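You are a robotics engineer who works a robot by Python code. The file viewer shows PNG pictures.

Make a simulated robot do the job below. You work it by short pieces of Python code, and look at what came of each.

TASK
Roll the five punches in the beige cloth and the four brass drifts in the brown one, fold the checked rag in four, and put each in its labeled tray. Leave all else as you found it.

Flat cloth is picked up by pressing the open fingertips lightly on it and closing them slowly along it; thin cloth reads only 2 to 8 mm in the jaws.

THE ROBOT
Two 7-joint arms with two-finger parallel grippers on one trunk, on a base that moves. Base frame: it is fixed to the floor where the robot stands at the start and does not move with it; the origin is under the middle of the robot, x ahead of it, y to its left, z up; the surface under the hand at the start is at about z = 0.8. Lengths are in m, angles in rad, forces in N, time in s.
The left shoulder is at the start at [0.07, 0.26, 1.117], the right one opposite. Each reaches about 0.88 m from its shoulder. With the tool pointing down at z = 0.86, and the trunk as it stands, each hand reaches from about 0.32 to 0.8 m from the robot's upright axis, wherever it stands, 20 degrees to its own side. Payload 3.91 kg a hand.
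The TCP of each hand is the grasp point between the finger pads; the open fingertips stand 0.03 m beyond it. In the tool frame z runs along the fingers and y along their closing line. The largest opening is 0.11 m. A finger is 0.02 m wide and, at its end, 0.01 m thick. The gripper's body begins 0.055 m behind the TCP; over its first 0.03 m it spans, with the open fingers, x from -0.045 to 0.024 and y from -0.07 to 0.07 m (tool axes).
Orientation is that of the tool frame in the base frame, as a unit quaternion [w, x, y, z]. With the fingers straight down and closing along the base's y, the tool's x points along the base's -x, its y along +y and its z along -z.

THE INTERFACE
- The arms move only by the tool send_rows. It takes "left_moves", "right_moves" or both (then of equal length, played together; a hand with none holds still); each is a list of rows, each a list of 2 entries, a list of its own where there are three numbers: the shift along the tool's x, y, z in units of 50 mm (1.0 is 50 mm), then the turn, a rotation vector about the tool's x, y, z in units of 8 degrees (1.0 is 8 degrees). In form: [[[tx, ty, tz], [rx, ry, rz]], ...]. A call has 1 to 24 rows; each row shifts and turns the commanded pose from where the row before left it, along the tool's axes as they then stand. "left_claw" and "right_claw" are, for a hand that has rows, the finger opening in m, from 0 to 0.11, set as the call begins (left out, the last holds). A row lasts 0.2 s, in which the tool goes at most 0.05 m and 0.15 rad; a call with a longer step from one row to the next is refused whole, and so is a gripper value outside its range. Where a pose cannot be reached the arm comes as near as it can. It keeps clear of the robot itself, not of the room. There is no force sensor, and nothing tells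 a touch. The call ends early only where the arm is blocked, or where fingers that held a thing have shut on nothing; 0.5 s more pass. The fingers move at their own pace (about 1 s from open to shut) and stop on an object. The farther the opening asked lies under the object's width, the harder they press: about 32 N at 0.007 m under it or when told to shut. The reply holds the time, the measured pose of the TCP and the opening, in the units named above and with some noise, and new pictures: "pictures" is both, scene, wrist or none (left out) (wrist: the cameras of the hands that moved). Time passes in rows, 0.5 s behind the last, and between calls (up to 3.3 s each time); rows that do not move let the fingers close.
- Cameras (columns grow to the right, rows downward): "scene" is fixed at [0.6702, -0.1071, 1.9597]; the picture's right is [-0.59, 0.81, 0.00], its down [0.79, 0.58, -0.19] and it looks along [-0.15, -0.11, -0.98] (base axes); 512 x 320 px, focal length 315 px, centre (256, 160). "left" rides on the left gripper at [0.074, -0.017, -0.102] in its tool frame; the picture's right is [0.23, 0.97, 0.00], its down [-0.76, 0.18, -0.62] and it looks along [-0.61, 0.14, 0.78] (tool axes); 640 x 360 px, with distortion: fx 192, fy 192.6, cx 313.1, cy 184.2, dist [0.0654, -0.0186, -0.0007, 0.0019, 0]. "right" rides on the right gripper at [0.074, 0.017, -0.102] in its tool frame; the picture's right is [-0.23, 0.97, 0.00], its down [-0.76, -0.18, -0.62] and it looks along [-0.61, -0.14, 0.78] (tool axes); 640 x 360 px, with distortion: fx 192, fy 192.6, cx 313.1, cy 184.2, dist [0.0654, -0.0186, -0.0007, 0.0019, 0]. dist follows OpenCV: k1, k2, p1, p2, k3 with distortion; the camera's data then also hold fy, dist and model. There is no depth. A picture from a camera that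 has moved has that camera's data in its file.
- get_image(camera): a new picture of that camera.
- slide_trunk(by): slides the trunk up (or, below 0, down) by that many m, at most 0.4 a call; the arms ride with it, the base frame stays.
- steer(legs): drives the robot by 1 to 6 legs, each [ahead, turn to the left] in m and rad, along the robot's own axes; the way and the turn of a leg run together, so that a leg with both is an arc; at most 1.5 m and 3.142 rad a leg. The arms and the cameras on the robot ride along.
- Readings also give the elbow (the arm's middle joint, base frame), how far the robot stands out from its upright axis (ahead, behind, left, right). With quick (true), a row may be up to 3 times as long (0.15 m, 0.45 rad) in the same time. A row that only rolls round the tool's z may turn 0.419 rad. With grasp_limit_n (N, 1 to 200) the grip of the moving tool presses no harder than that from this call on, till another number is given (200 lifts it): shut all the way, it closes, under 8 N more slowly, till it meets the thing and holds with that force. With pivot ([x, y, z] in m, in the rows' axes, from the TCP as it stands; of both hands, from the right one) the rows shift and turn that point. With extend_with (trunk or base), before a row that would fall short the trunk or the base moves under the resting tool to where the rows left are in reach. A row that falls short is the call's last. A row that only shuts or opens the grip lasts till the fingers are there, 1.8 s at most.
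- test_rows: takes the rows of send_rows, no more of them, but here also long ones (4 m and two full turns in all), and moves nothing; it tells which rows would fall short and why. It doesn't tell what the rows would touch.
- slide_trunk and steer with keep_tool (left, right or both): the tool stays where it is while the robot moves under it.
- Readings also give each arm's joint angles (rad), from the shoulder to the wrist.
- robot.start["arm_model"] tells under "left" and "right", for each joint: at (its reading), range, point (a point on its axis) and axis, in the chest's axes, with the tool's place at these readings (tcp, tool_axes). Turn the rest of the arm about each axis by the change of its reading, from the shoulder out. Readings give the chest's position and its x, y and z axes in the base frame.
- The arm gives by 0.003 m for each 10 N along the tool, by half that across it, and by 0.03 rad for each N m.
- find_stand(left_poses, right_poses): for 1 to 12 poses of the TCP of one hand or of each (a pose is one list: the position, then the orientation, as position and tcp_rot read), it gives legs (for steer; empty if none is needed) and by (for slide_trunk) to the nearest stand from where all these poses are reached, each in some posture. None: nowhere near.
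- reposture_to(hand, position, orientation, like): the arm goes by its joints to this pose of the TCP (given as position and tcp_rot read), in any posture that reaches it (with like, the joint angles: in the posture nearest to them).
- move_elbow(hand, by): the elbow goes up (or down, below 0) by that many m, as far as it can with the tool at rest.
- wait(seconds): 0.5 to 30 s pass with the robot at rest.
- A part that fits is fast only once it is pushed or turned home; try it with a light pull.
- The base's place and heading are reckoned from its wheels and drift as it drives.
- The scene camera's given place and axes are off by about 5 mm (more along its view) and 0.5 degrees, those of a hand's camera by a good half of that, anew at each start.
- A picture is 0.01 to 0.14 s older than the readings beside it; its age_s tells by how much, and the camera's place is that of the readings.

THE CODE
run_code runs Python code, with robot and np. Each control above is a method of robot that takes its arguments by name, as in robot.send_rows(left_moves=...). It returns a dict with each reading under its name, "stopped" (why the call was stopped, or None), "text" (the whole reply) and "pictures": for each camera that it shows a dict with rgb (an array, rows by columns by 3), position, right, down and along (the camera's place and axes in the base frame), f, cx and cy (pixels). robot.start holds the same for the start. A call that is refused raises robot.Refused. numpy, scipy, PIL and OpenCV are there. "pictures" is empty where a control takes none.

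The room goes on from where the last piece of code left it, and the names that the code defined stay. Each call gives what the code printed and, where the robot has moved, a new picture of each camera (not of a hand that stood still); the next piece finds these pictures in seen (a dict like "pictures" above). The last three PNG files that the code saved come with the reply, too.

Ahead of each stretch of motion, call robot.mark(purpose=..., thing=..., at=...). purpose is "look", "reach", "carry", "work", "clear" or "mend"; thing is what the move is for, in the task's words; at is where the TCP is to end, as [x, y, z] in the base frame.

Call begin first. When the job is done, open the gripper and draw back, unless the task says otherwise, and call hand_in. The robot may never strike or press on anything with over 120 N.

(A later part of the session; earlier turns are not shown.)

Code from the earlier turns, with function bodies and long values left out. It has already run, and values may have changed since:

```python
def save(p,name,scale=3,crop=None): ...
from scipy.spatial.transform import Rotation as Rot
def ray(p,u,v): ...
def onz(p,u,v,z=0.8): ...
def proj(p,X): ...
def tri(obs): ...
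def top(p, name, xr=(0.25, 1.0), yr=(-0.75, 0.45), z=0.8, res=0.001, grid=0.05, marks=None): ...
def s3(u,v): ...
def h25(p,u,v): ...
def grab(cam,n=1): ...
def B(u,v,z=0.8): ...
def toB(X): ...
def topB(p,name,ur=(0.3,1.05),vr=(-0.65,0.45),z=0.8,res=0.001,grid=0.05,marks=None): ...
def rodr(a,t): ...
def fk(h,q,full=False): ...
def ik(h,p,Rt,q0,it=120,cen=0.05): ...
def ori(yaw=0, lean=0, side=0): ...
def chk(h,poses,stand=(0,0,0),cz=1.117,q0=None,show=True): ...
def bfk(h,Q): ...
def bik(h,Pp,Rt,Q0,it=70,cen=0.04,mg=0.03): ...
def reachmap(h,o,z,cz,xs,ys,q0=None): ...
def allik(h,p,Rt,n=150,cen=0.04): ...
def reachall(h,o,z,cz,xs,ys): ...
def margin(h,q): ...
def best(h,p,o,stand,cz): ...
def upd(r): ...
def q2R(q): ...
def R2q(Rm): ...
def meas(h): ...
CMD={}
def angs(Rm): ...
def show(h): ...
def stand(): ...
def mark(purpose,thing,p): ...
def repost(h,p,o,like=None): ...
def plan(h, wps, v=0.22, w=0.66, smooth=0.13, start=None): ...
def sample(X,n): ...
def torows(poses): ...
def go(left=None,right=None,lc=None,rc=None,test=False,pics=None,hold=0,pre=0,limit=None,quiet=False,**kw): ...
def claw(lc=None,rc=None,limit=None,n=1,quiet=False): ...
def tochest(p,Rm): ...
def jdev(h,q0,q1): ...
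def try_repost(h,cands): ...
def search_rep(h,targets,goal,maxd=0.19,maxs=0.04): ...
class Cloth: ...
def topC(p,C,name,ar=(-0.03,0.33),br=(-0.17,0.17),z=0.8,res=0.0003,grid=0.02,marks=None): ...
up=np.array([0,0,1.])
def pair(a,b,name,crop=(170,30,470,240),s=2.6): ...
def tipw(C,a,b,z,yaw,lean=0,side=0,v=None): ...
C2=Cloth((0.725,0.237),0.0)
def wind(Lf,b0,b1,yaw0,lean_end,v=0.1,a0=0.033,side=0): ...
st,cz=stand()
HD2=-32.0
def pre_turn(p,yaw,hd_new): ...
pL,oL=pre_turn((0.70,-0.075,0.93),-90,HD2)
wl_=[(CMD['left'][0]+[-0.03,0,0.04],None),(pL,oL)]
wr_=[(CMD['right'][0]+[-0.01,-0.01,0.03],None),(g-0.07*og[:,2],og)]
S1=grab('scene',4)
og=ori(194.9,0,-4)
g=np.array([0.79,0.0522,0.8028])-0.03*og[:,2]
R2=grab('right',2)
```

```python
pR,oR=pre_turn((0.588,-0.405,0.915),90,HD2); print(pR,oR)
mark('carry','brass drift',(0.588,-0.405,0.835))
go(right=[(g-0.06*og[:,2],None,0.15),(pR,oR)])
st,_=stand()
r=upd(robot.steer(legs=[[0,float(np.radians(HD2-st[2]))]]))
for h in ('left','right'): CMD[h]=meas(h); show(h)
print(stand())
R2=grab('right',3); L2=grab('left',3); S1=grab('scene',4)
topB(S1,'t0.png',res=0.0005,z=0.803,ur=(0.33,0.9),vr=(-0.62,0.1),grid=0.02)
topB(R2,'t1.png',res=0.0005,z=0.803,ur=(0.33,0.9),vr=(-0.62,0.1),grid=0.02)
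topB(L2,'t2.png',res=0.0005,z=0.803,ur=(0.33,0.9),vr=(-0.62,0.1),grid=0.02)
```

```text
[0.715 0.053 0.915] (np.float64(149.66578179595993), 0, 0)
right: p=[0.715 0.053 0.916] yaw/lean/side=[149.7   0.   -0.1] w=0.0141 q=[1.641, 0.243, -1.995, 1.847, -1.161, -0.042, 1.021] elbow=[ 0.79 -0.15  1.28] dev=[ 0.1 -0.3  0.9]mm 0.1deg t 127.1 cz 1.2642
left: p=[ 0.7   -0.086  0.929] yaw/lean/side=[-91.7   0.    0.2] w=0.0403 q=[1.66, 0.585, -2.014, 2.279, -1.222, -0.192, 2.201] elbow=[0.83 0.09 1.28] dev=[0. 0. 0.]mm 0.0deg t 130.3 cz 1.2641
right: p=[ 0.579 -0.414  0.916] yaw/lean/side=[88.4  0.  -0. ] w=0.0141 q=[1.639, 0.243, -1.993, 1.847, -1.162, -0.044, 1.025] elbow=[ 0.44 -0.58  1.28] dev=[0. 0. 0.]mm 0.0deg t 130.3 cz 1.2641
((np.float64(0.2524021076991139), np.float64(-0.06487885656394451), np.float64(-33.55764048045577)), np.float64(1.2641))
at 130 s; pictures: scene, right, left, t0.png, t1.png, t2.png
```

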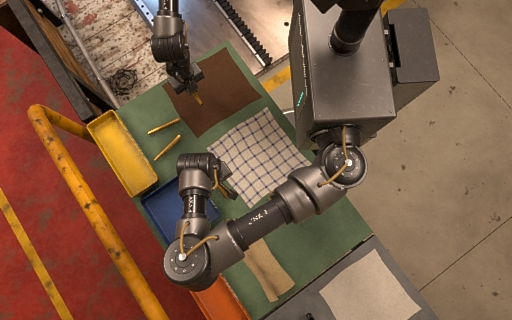

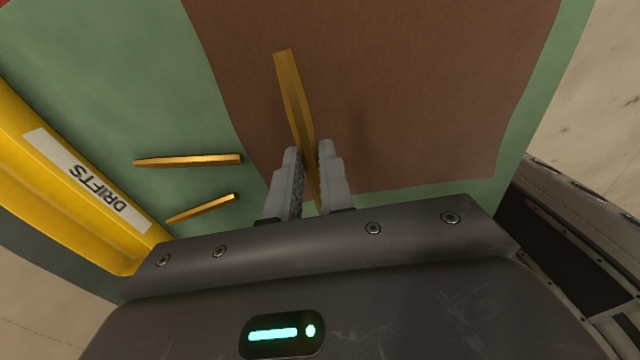

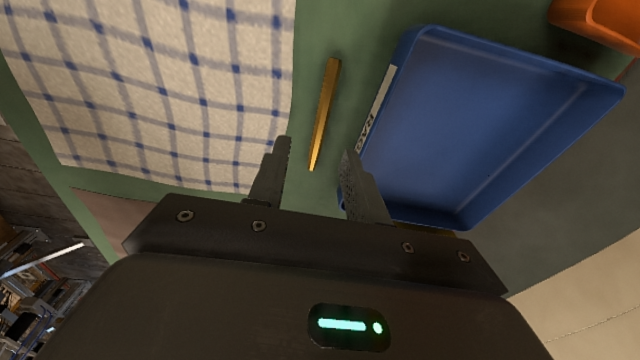

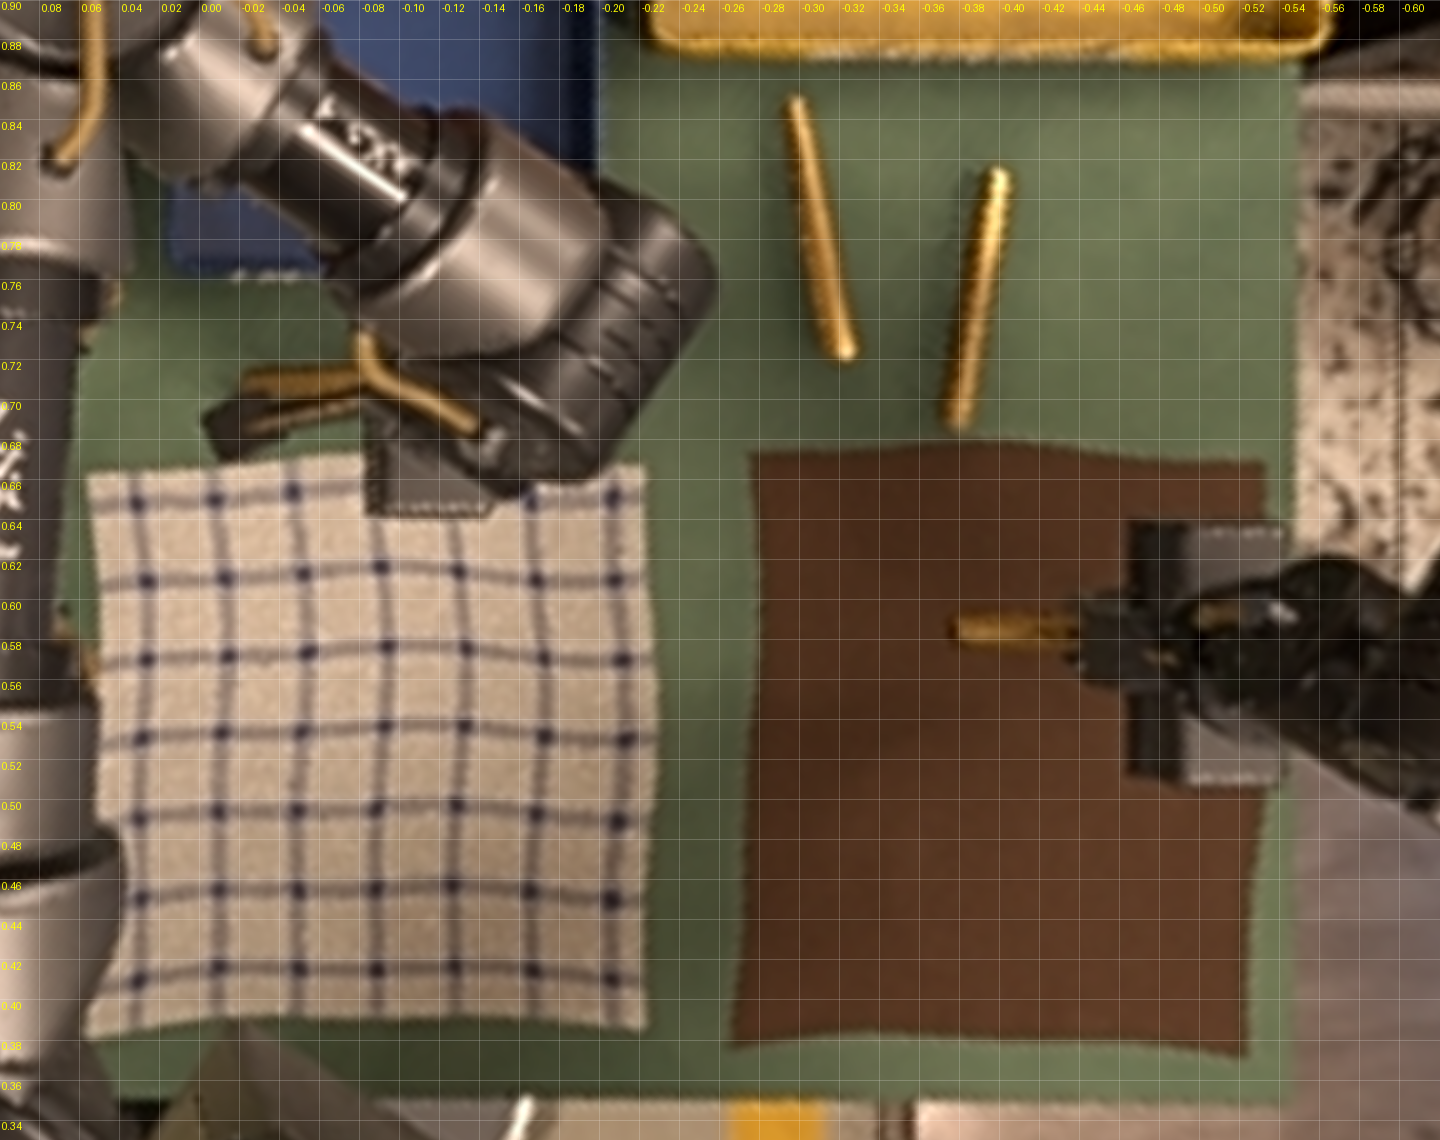

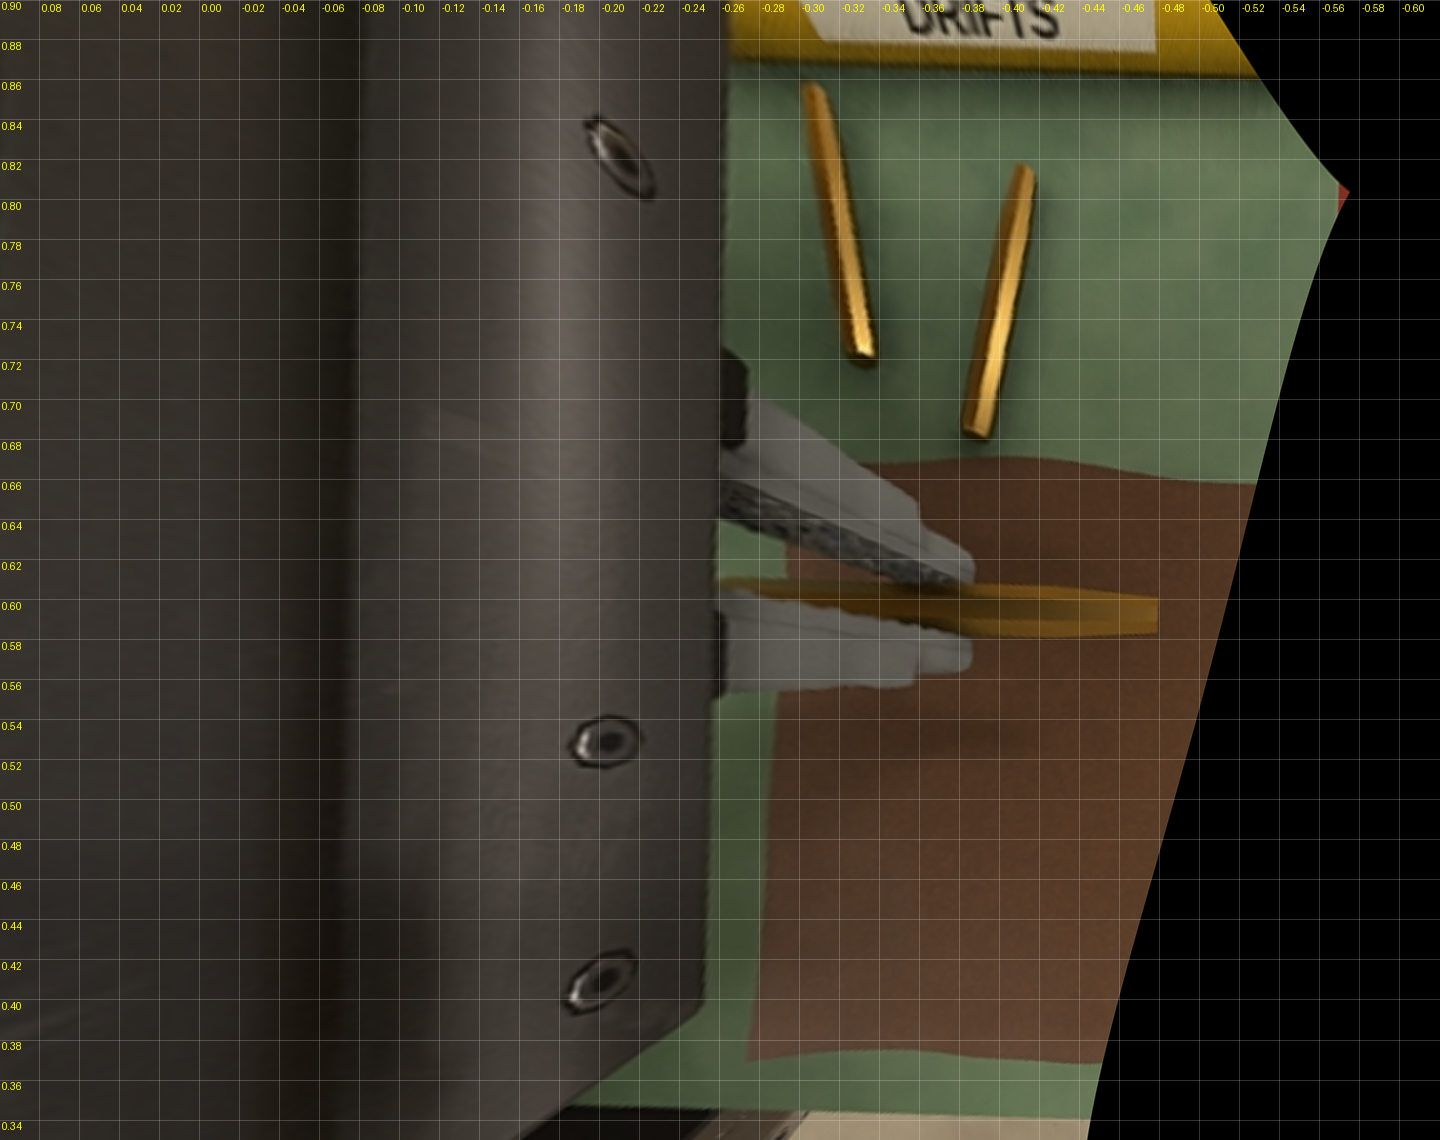

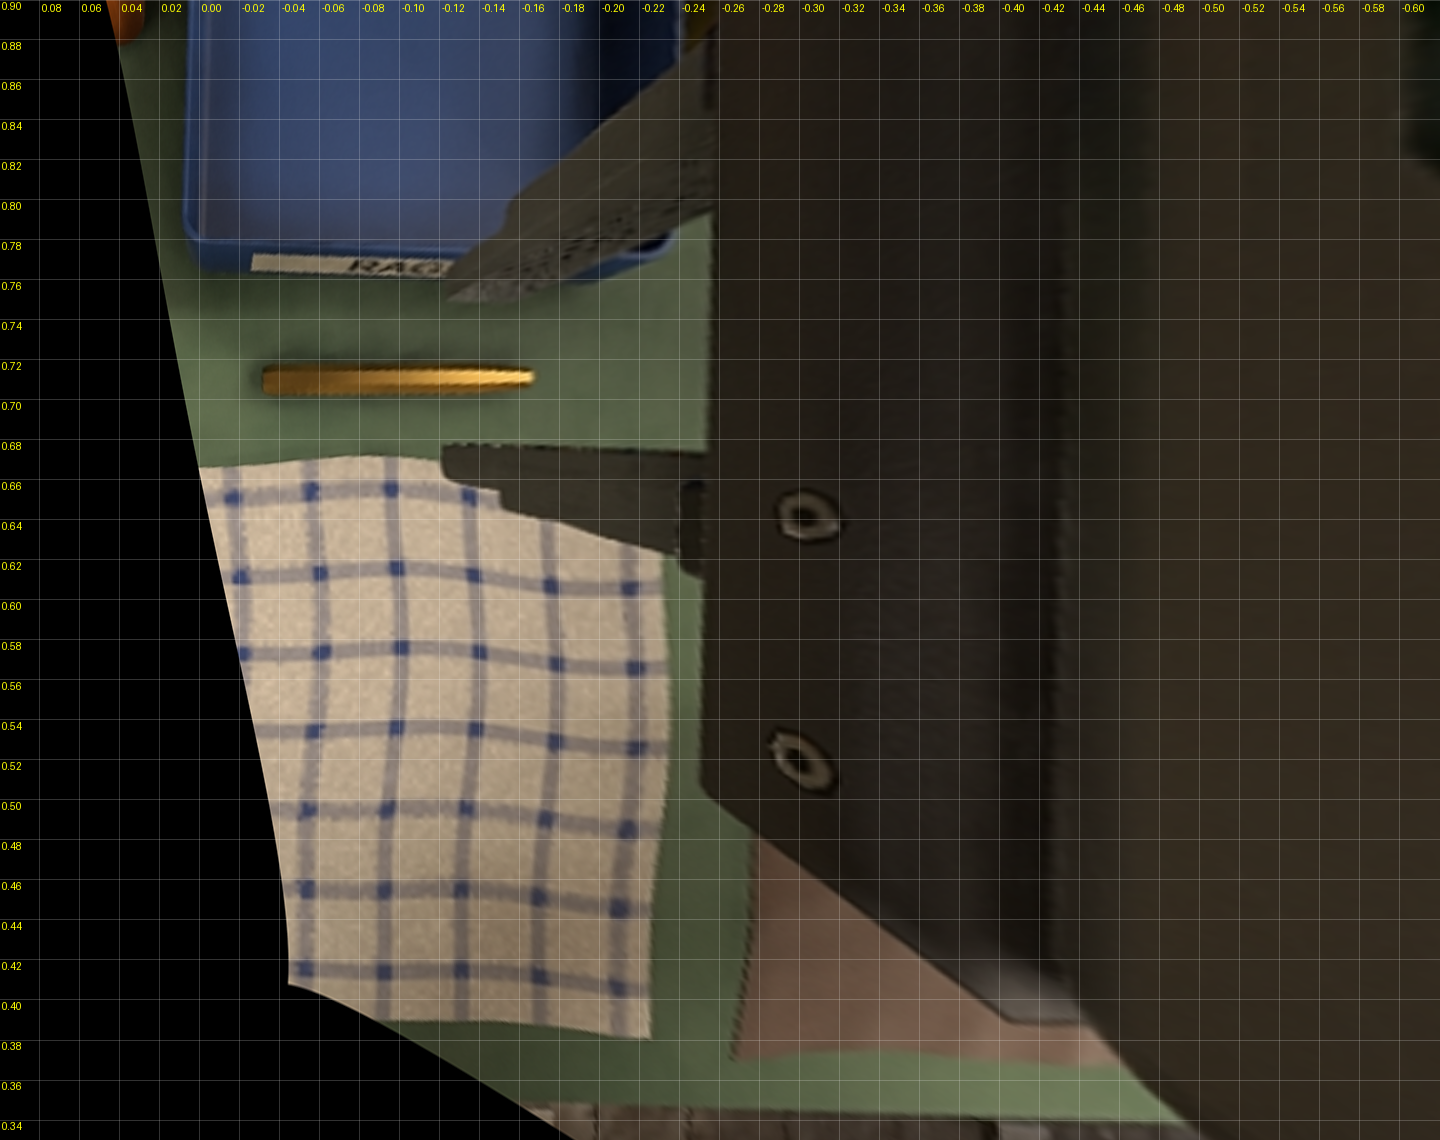

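```python
C3=Cloth((0.664,-0.421),-2.7)
d=C3.p(0.085,0.002,0.8345)
go(right=[(d+0.02*up,C3.o(90),0.15),(d,None,0.06)])
mark('clear','brass drift',d+0.03*up)
claw(rc=0.036,quiet=True)
g=np.array([0.742,-0.399,0.832])
mark('reach','brass drift',g)
go(right=[(d+0.04*up,None,0.12),(g+0.045*up,(-10,0,0))])
R2=grab('right',3); topB(R2,'t1.png',res=0.0003,z=0.8075,ur=(0.62,0.9),vr=(-0.5,-0.24),grid=0.01)
```

```text
right: p=[ 0.579 -0.415  0.835] yaw/lean/side=[87.4  0.2 -0. ] w=0.0141 q=[1.475, 0.215, -2.054, 1.695, -1.082, -0.15, 0.925] elbow=[ 0.45 -0.57  1.21] dev=[ 0.2 -0.4  0. ]mm 0.2deg t 131.9 cz 1.2642
right: p=[ 0.741 -0.399  0.877] yaw/lean/side=[-9.8 -0.  -0.2] w=0.0361 q=[1.447, -0.159, -1.883, 0.817, -1.272, 0.105, 2.169] elbow=[ 0.52 -0.45  1.21] dev=[-0.6 -0.2 -0.1]mm 0.3deg t 136.6 cz 1.264
at 137 s; pictures: scene, right, t1.png
```

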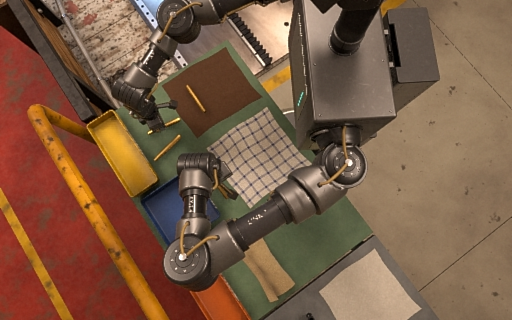

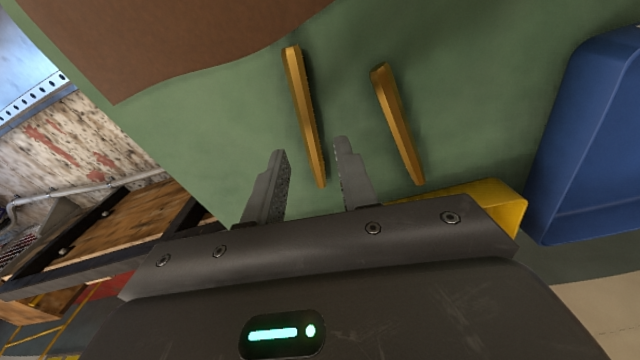

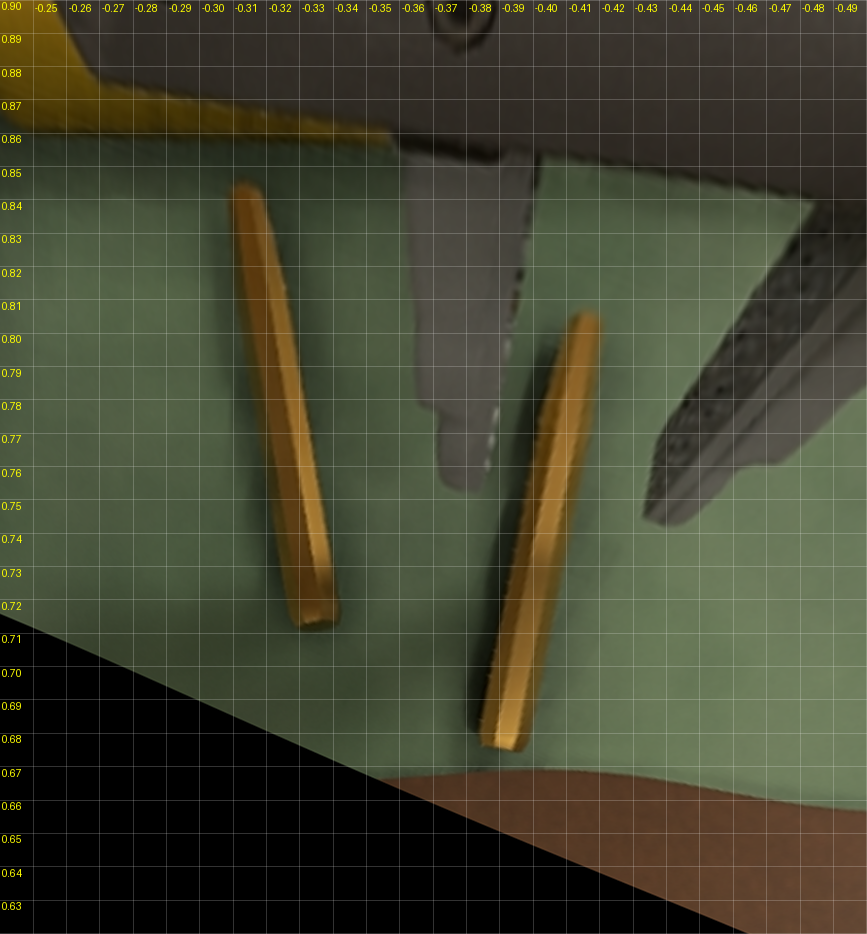

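```python
g=np.array([0.738,-0.4032,0.832])
go(right=[(g+0.02*up,(-11.2,0,0),0.1),(g,None,0.07)],quiet=True)
claw(rc=0.0)
d=C3.p(0.120,-0.002,0.8345)
mark('carry','brass drift',d)
go(right=[(g+0.045*up,None,0.12),(d+0.035*up,C3.o(90)),(d+0.017*up,None,0.08)])
R2=grab('right',3); topC(R2,C3,'t2.png',ar=(0.02,0.2),br=(-0.13,0.1),z=0.809,res=0.0002,grid=0.01)
```

```text
right: p=[ 0.738 -0.403  0.832] yaw/lean/side=[-11.4  -0.   -0.1] w=0.0141 q=[1.361, -0.188, -1.927, 0.696, -1.211, 0.101, 2.124] elbow=[ 0.52 -0.43  1.18] dev=[ 0.3 -0.2  0.1]mm 0.3deg t 138.7 cz 1.264
right: p=[ 0.543 -0.418  0.852] yaw/lean/side=[87.1 -0.1  0.1] w=0.0141 q=[1.541, 0.269, -2.11, 1.874, -1.051, -0.182, 1.03] elbow=[ 0.44 -0.59  1.24] dev=[-0.7 -0.6  0.6]mm 0.3deg t 142.9 cz 1.2639
at 143 s; pictures: scene, right, t2.png
```

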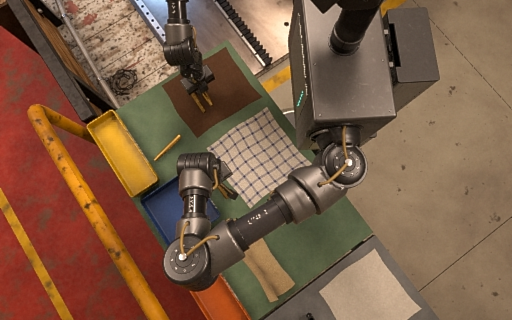

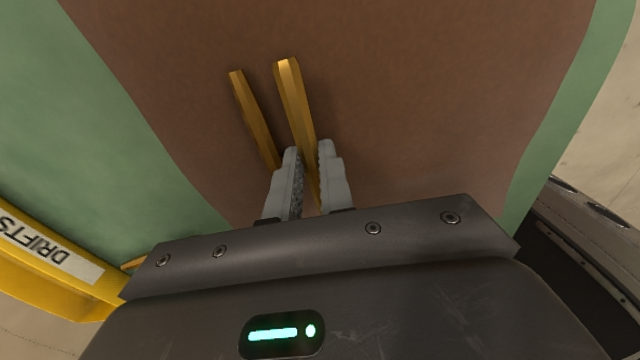

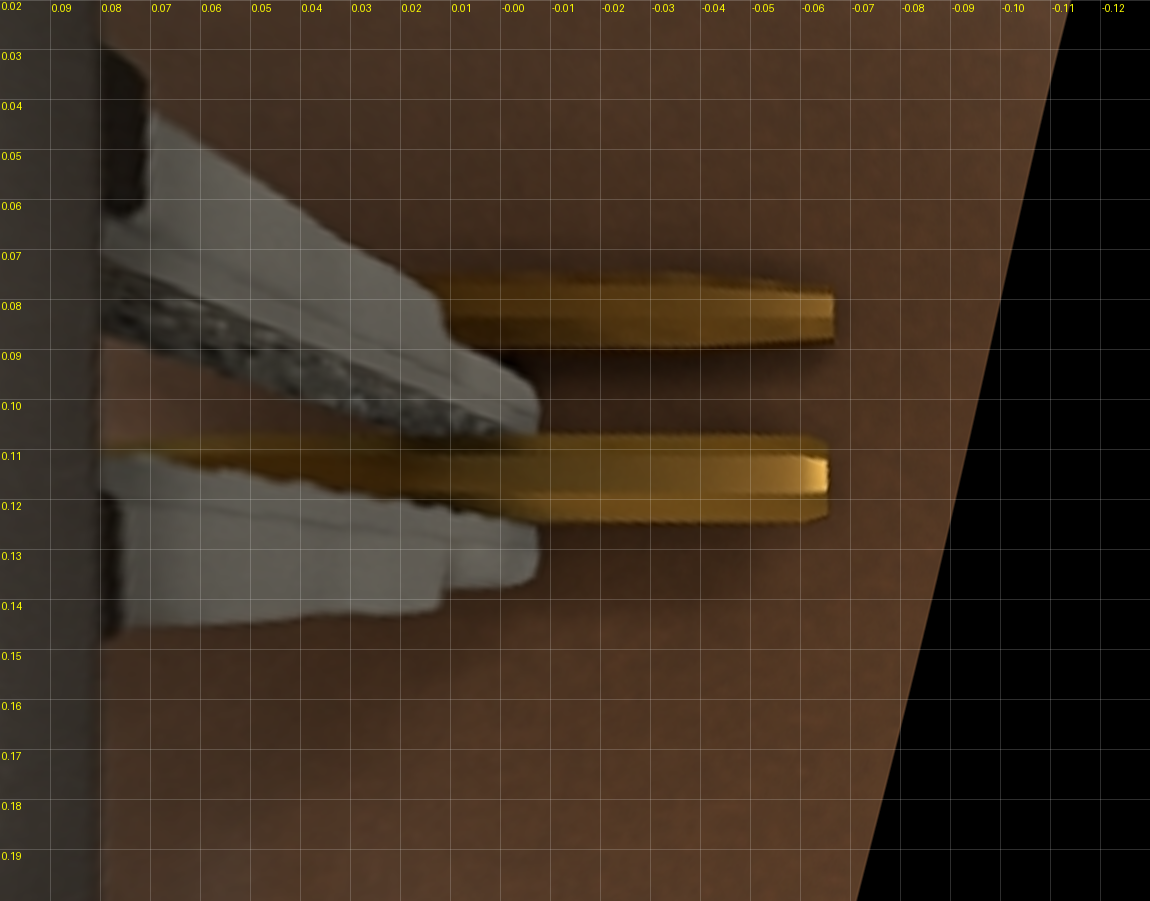

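```python
d=C3.p(0.116,-0.002,0.834)
go(right=[(d,None,0.06)],quiet=True)
mark('clear','brass drift',d+0.03*up)
claw(rc=0.028,quiet=True)
g=np.array([0.761,-0.327,0.832])
wp=[(d+0.045*up,None,0.12),(g+0.045*up,(9.3,0,0)),(g,None,0.08)]
go(right=wp,test=True)
```

```text
test 17 rows: every row is in reach
at 145 s; pictures: scene, right
```

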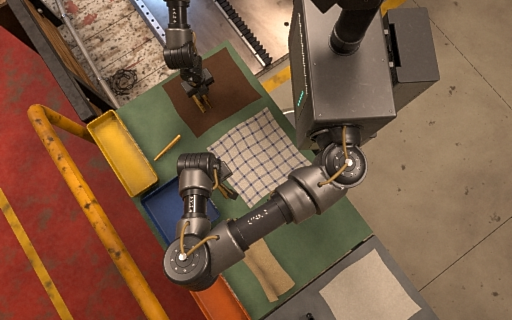

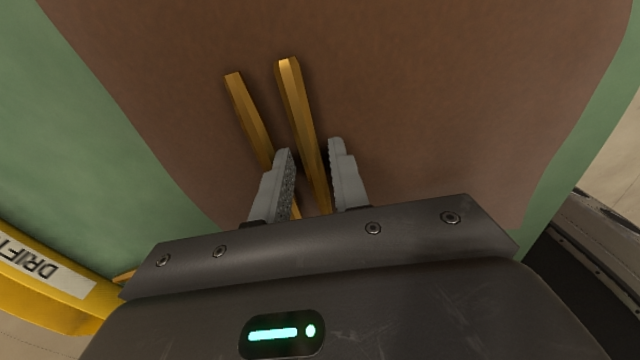

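```python
mark('reach','brass drift',g)
go(right=wp)
R2=grab('right',2); topB(R2,'t1.png',res=0.0003,z=0.8075,ur=(0.66,0.88),vr=(-0.43,-0.22),grid=0.01)
```

```text
right: p=[ 0.761 -0.327  0.832] yaw/lean/side=[ 9.4  0.1 -0.1] w=0.0281 q=[1.408, -0.414, -2.269, 0.623, -1.049, 0.4, 2.021] elbow=[ 0.54 -0.36  1.19] dev=[-0.3 -0.3  0.3]mm 0.2deg t 148.6 cz 1.2629
at 149 s; pictures: scene, right, t1.png
```

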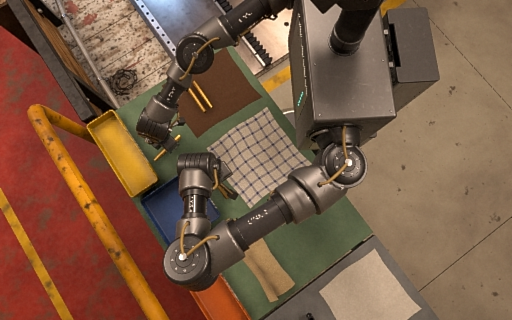

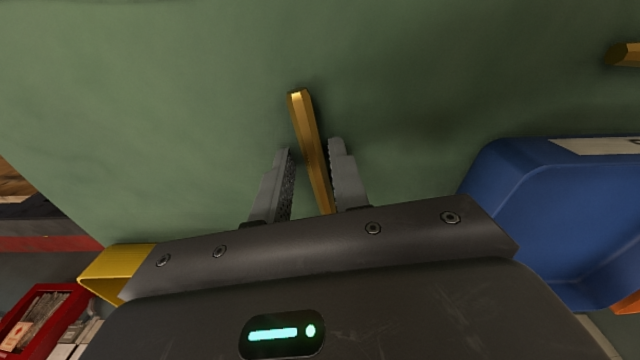

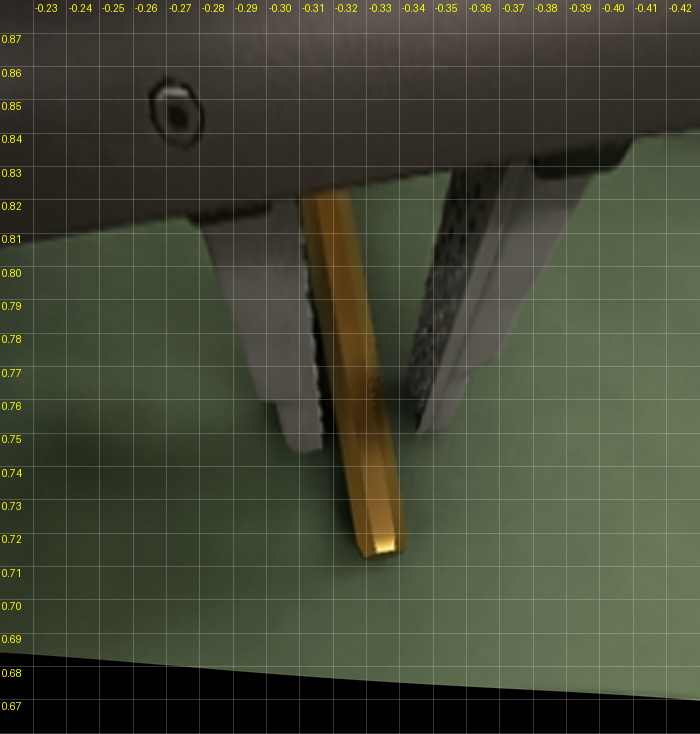

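```python
claw(rc=0.0)
d=C3.p(0.099,-0.016,0.8468)
mark('carry','brass drift',d)
go(right=[(g+0.05*up+[-0.01,-0.005,0],None,0.12),(d+0.025*up,C3.o(90)),(d+0.008*up,None,0.08)])
R2=grab('right',3); topC(R2,C3,'t2.png',ar=(0.02,0.2),br=(-0.13,0.1),z=0.809,res=0.0002,grid=0.01)
```

```text
right: p=[ 0.761 -0.327  0.832] yaw/lean/side=[ 9.4  0.1 -0. ] w=0.0141 q=[1.407, -0.415, -2.269, 0.62, -1.049, 0.4, 2.018] elbow=[ 0.54 -0.36  1.19] dev=[-0.2 -0.2  0. ]mm 0.1deg t 149.3 cz 1.2629
right: p=[ 0.565 -0.433  0.856] yaw/lean/side=[87.5  0.1 -0.1] w=0.0141 q=[1.595, 0.25, -2.155, 1.805, -1.002, -0.105, 0.977] elbow=[ 0.44 -0.58  1.25] dev=[ 0.3 -0.7  1. ]mm 0.2deg t 153.1 cz 1.2585
at 153 s; pictures: scene, right, t2.png
```

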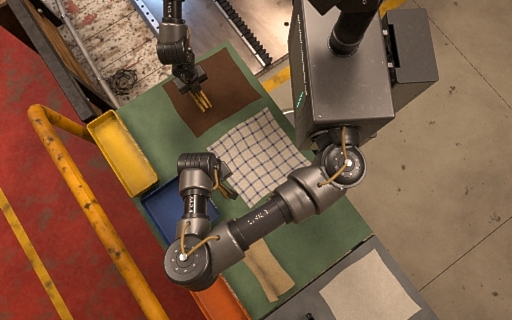

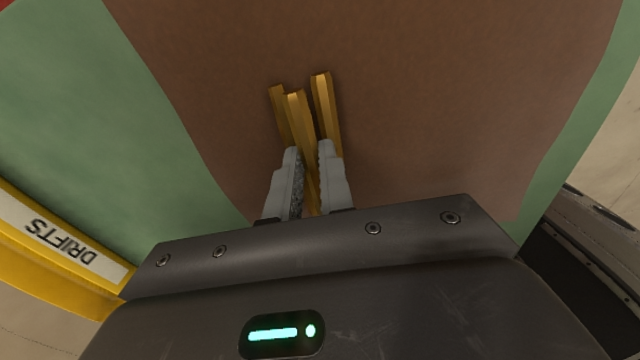

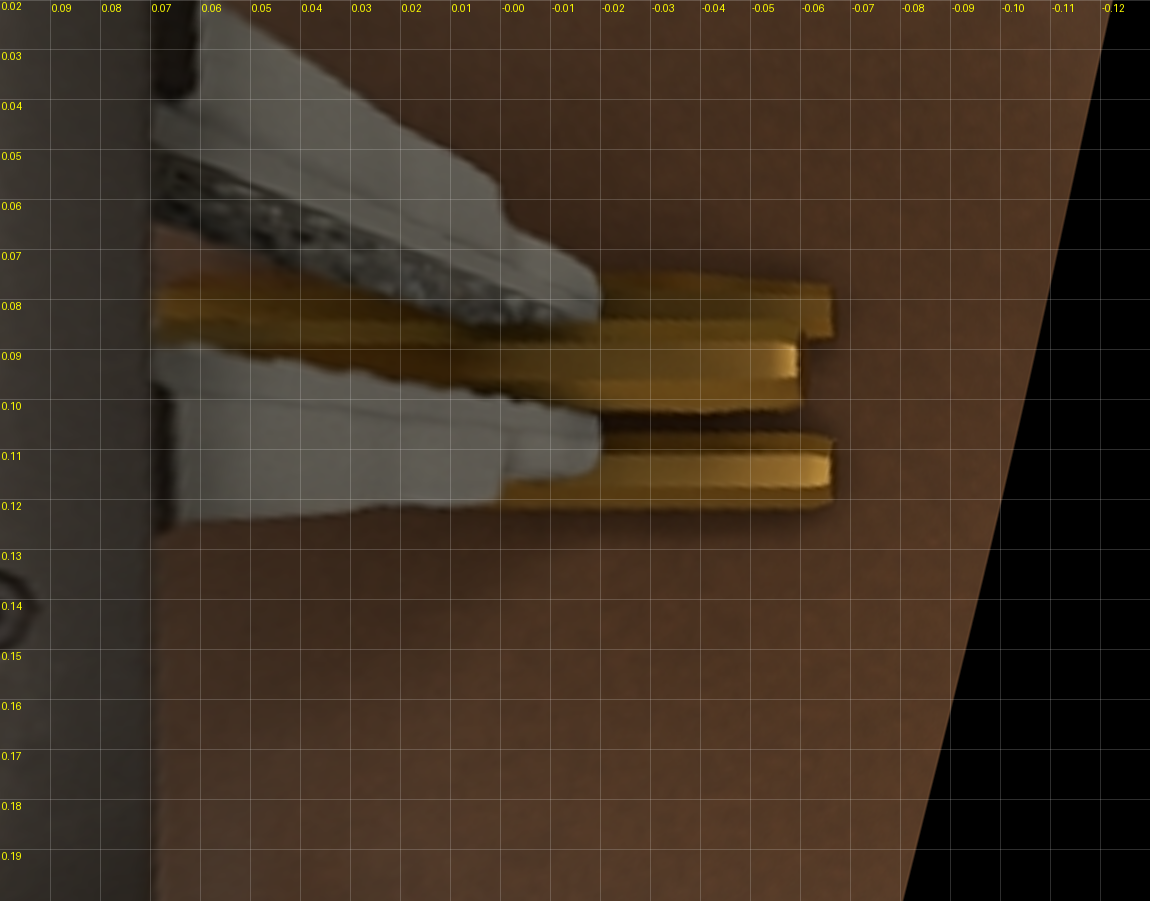

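```python
d=C3.p(0.0982,-0.016,0.8468)
go(right=[(d,None,0.05)],quiet=True)
wr=C3.p(0.04,-0.15,0.91)
mark('clear','brass drift',wr)
claw(rc=0.042,quiet=True)
oL=ori(-89.2,0,-12); g=np.array([0.7095,-0.073,0.8035])-0.03*oL[:,2]
mark('reach','brass drift',g)
go(right=[(d+0.03*up,None,0.12),(wr,C3.o(90,0,12))],left=[(g+0.03*up,oL,0.12),(g,None,0.06)])
L2=grab('left',2); R2=grab('right',2); pair(L2,R2,'p.png')
dd=tipw(C3,0.106,0.025,0.819,-90,0,-12)
go(left=[(g+0.05*up,None),(dd[0]+0.03*up,dd[1]),dd],test=True)
```

```text
left: p=[ 0.709 -0.067  0.833] yaw/lean/side=[-89.2   0.  -11.8] w=0.0403 q=[1.347, 0.81, -2.018, 2.15, -0.895, -0.501, 1.766] elbow=[0.82 0.18 1.19] dev=[-0.1 -0.2 -0.1]mm 0.2deg t 156.6 cz 1.2662
right: p=[ 0.616 -0.57   0.91 ] yaw/lean/side=[87.7 -0.4 12.2] w=0.0422 q=[1.665, 0.401, -2.178, 1.344, -0.934, 0.4, 0.459] elbow=[ 0.4  -0.62  1.28] dev=[-0.8 -0.6  0.5]mm 0.4deg t 156.6 cz 1.2662
test 12 rows: every row is in reach
at 157 s; pictures: scene, right, left, p.png
```

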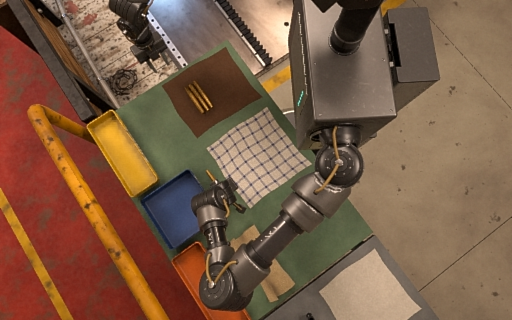

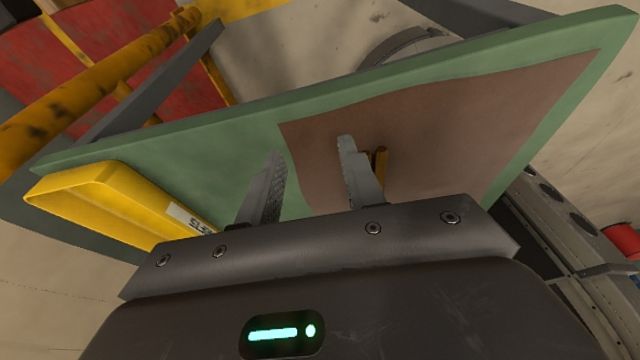

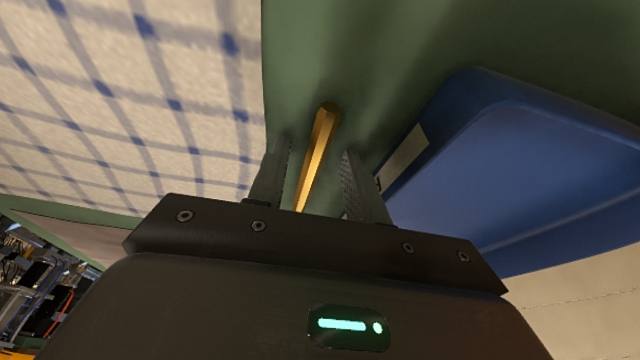

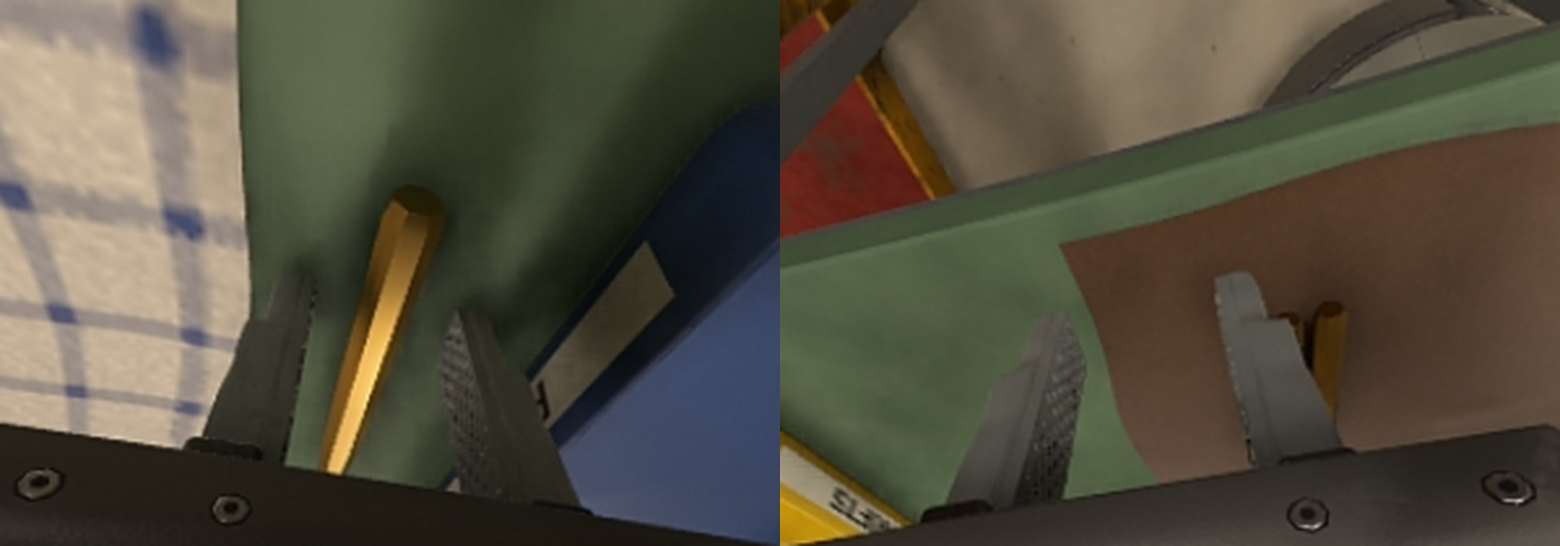

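```python
claw(lc=0.0)
dd=tipw(C3,0.0905,0.025,0.8188,-90,0,-12)
mark('carry','brass drift',dd[0])
go(left=[(g+0.05*up+[-0.005,0,0],None,0.12),(dd[0]+0.03*up,dd[1]),(dd[0]+0.008*up,None,0.08)])
L2=grab('left',3); topC(L2,C3,'t2.png',ar=(0.02,0.2),br=(-0.1,0.13),z=0.809,res=0.0002,grid=0.01)
S1=grab('scene',4); topC(S1,C3,'t0.png',ar=(-0.05,0.33),br=(-0.19,0.19),z=0.808,res=0.0004)
```

```text
left: p=[ 0.709 -0.067  0.833] yaw/lean/side=[-89.2   0.  -11.8] w=0.0144 q=[1.346, 0.81, -2.018, 2.15, -0.895, -0.501, 1.765] elbow=[0.82 0.18 1.19] dev=[-0.2 -0.3 -0.2]mm 0.2deg t 157.3 cz 1.2662
left: p=[ 0.575 -0.386  0.856] yaw/lean/side=[-92.3   0.5 -12. ] w=0.0141 q=[1.401, -0.138, -1.902, 1.499, -1.075, -0.264, 2.15] elbow=[ 0.71 -0.16  1.19] dev=[-0.3 -0.7 -0.1]mm 0.3deg t 160.2 cz 1.2664
at 160 s; pictures: scene, left, t2.png, t0.png
```

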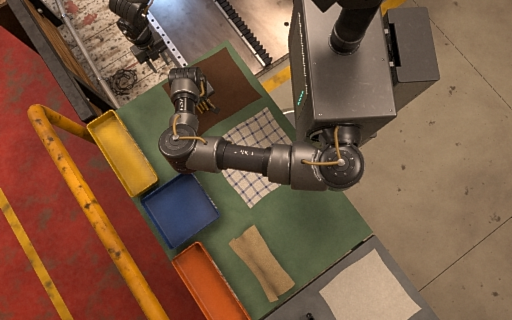

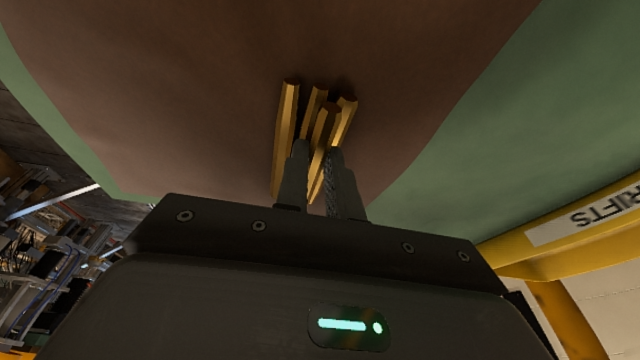

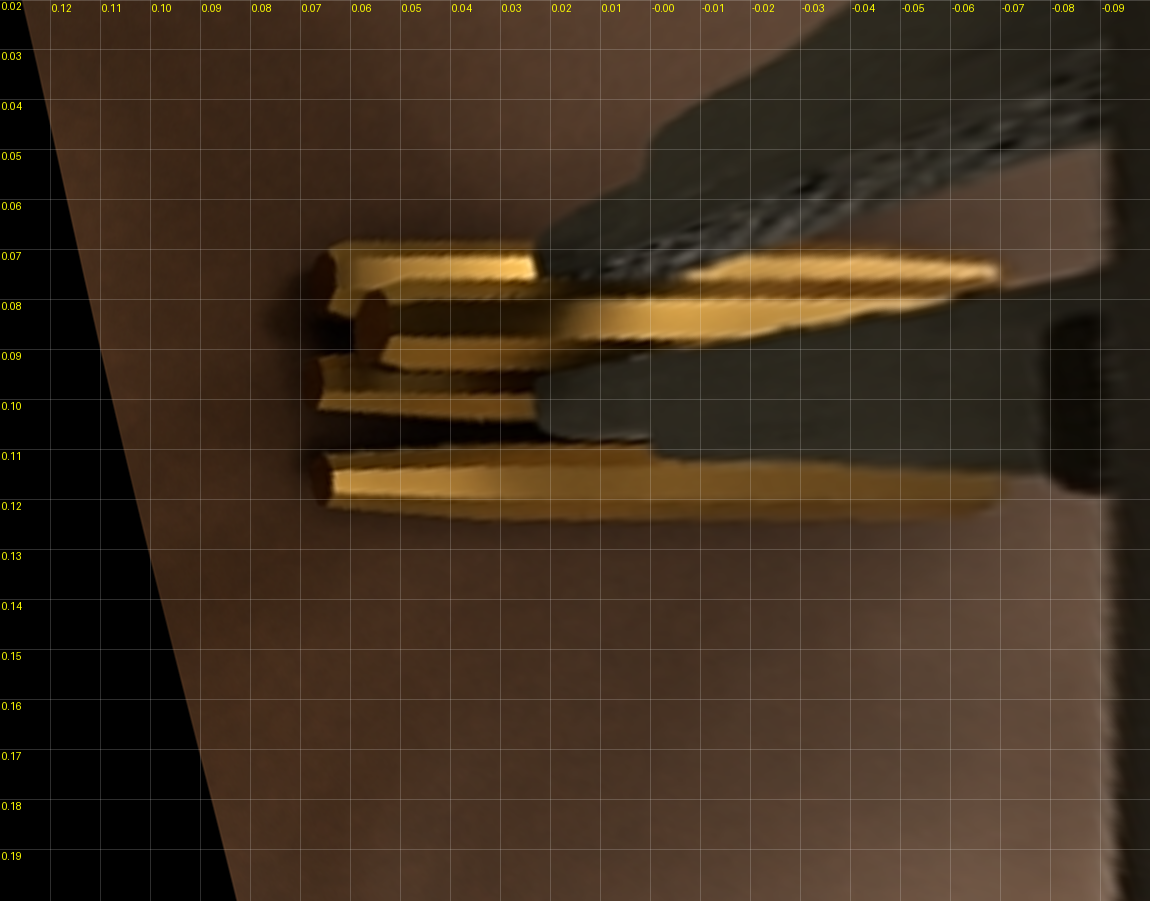

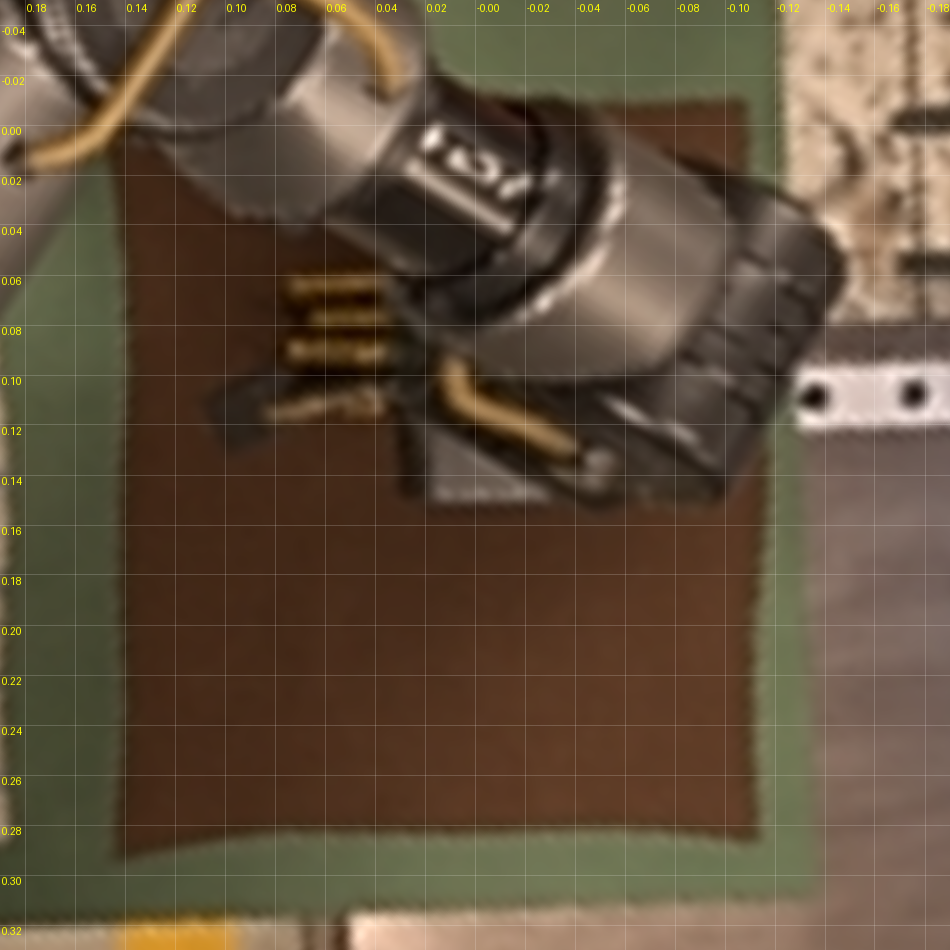

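```python
dd=tipw(C3,0.106,0.027,0.8188,-90,0,-12)
go(left=[(dd[0]+0.005*up,dd[1],0.05),(dd[0],None,0.04)],quiet=True)
mark('clear','brass drift',dd[0]+0.03*up)
claw(lc=0.042,quiet=True)
wl_=[(dd[0]+0.025*up,None,0.12),tipw(C3,0.028,0.08,0.835,-90,0,0,0.15),tipw(C3,0.028,0.08,0.82,-90,0,0,0.1)]
wr_=[tipw(C3,0.028,-0.08,0.82,90,0,0,0.12)]
mark('reach','brown cloth',wl_[-1][0])
go(left=wl_,right=wr_)
R2=grab('right',3); L2=grab('left',3)
topC(R2,C3,'t1.png',ar=(-0.04,0.2),br=(-0.16,0.1),z=0.8015,res=0.0003,grid=0.01)
topC(L2,C3,'t2.png',ar=(-0.04,0.2),br=(-0.1,0.16),z=0.8015,res=0.0003,grid=0.01)
```

```text
left: p=[ 0.64 -0.34  0.85] yaw/lean/side=[-92.7   0.1   0.1] w=0.0422 q=[1.45, -0.089, -1.965, 1.405, -1.171, -0.056, 2.046] elbow=[ 0.73 -0.14  1.21] dev=[ 0.1 -0.3  0.4]mm 0.1deg t 163.8 cz 1.2661
right: p=[ 0.632 -0.5    0.85 ] yaw/lean/side=[87.5  0.2  0.1] w=0.0422 q=[1.562, 0.209, -2.178, 1.398, -0.97, 0.094, 0.677] elbow=[ 0.45 -0.57  1.25] dev=[ 0.  -0.5 -0.3]mm 0.3deg t 163.8 cz 1.2661
at 164 s; pictures: scene, right, left, t1.png, t2.png
```

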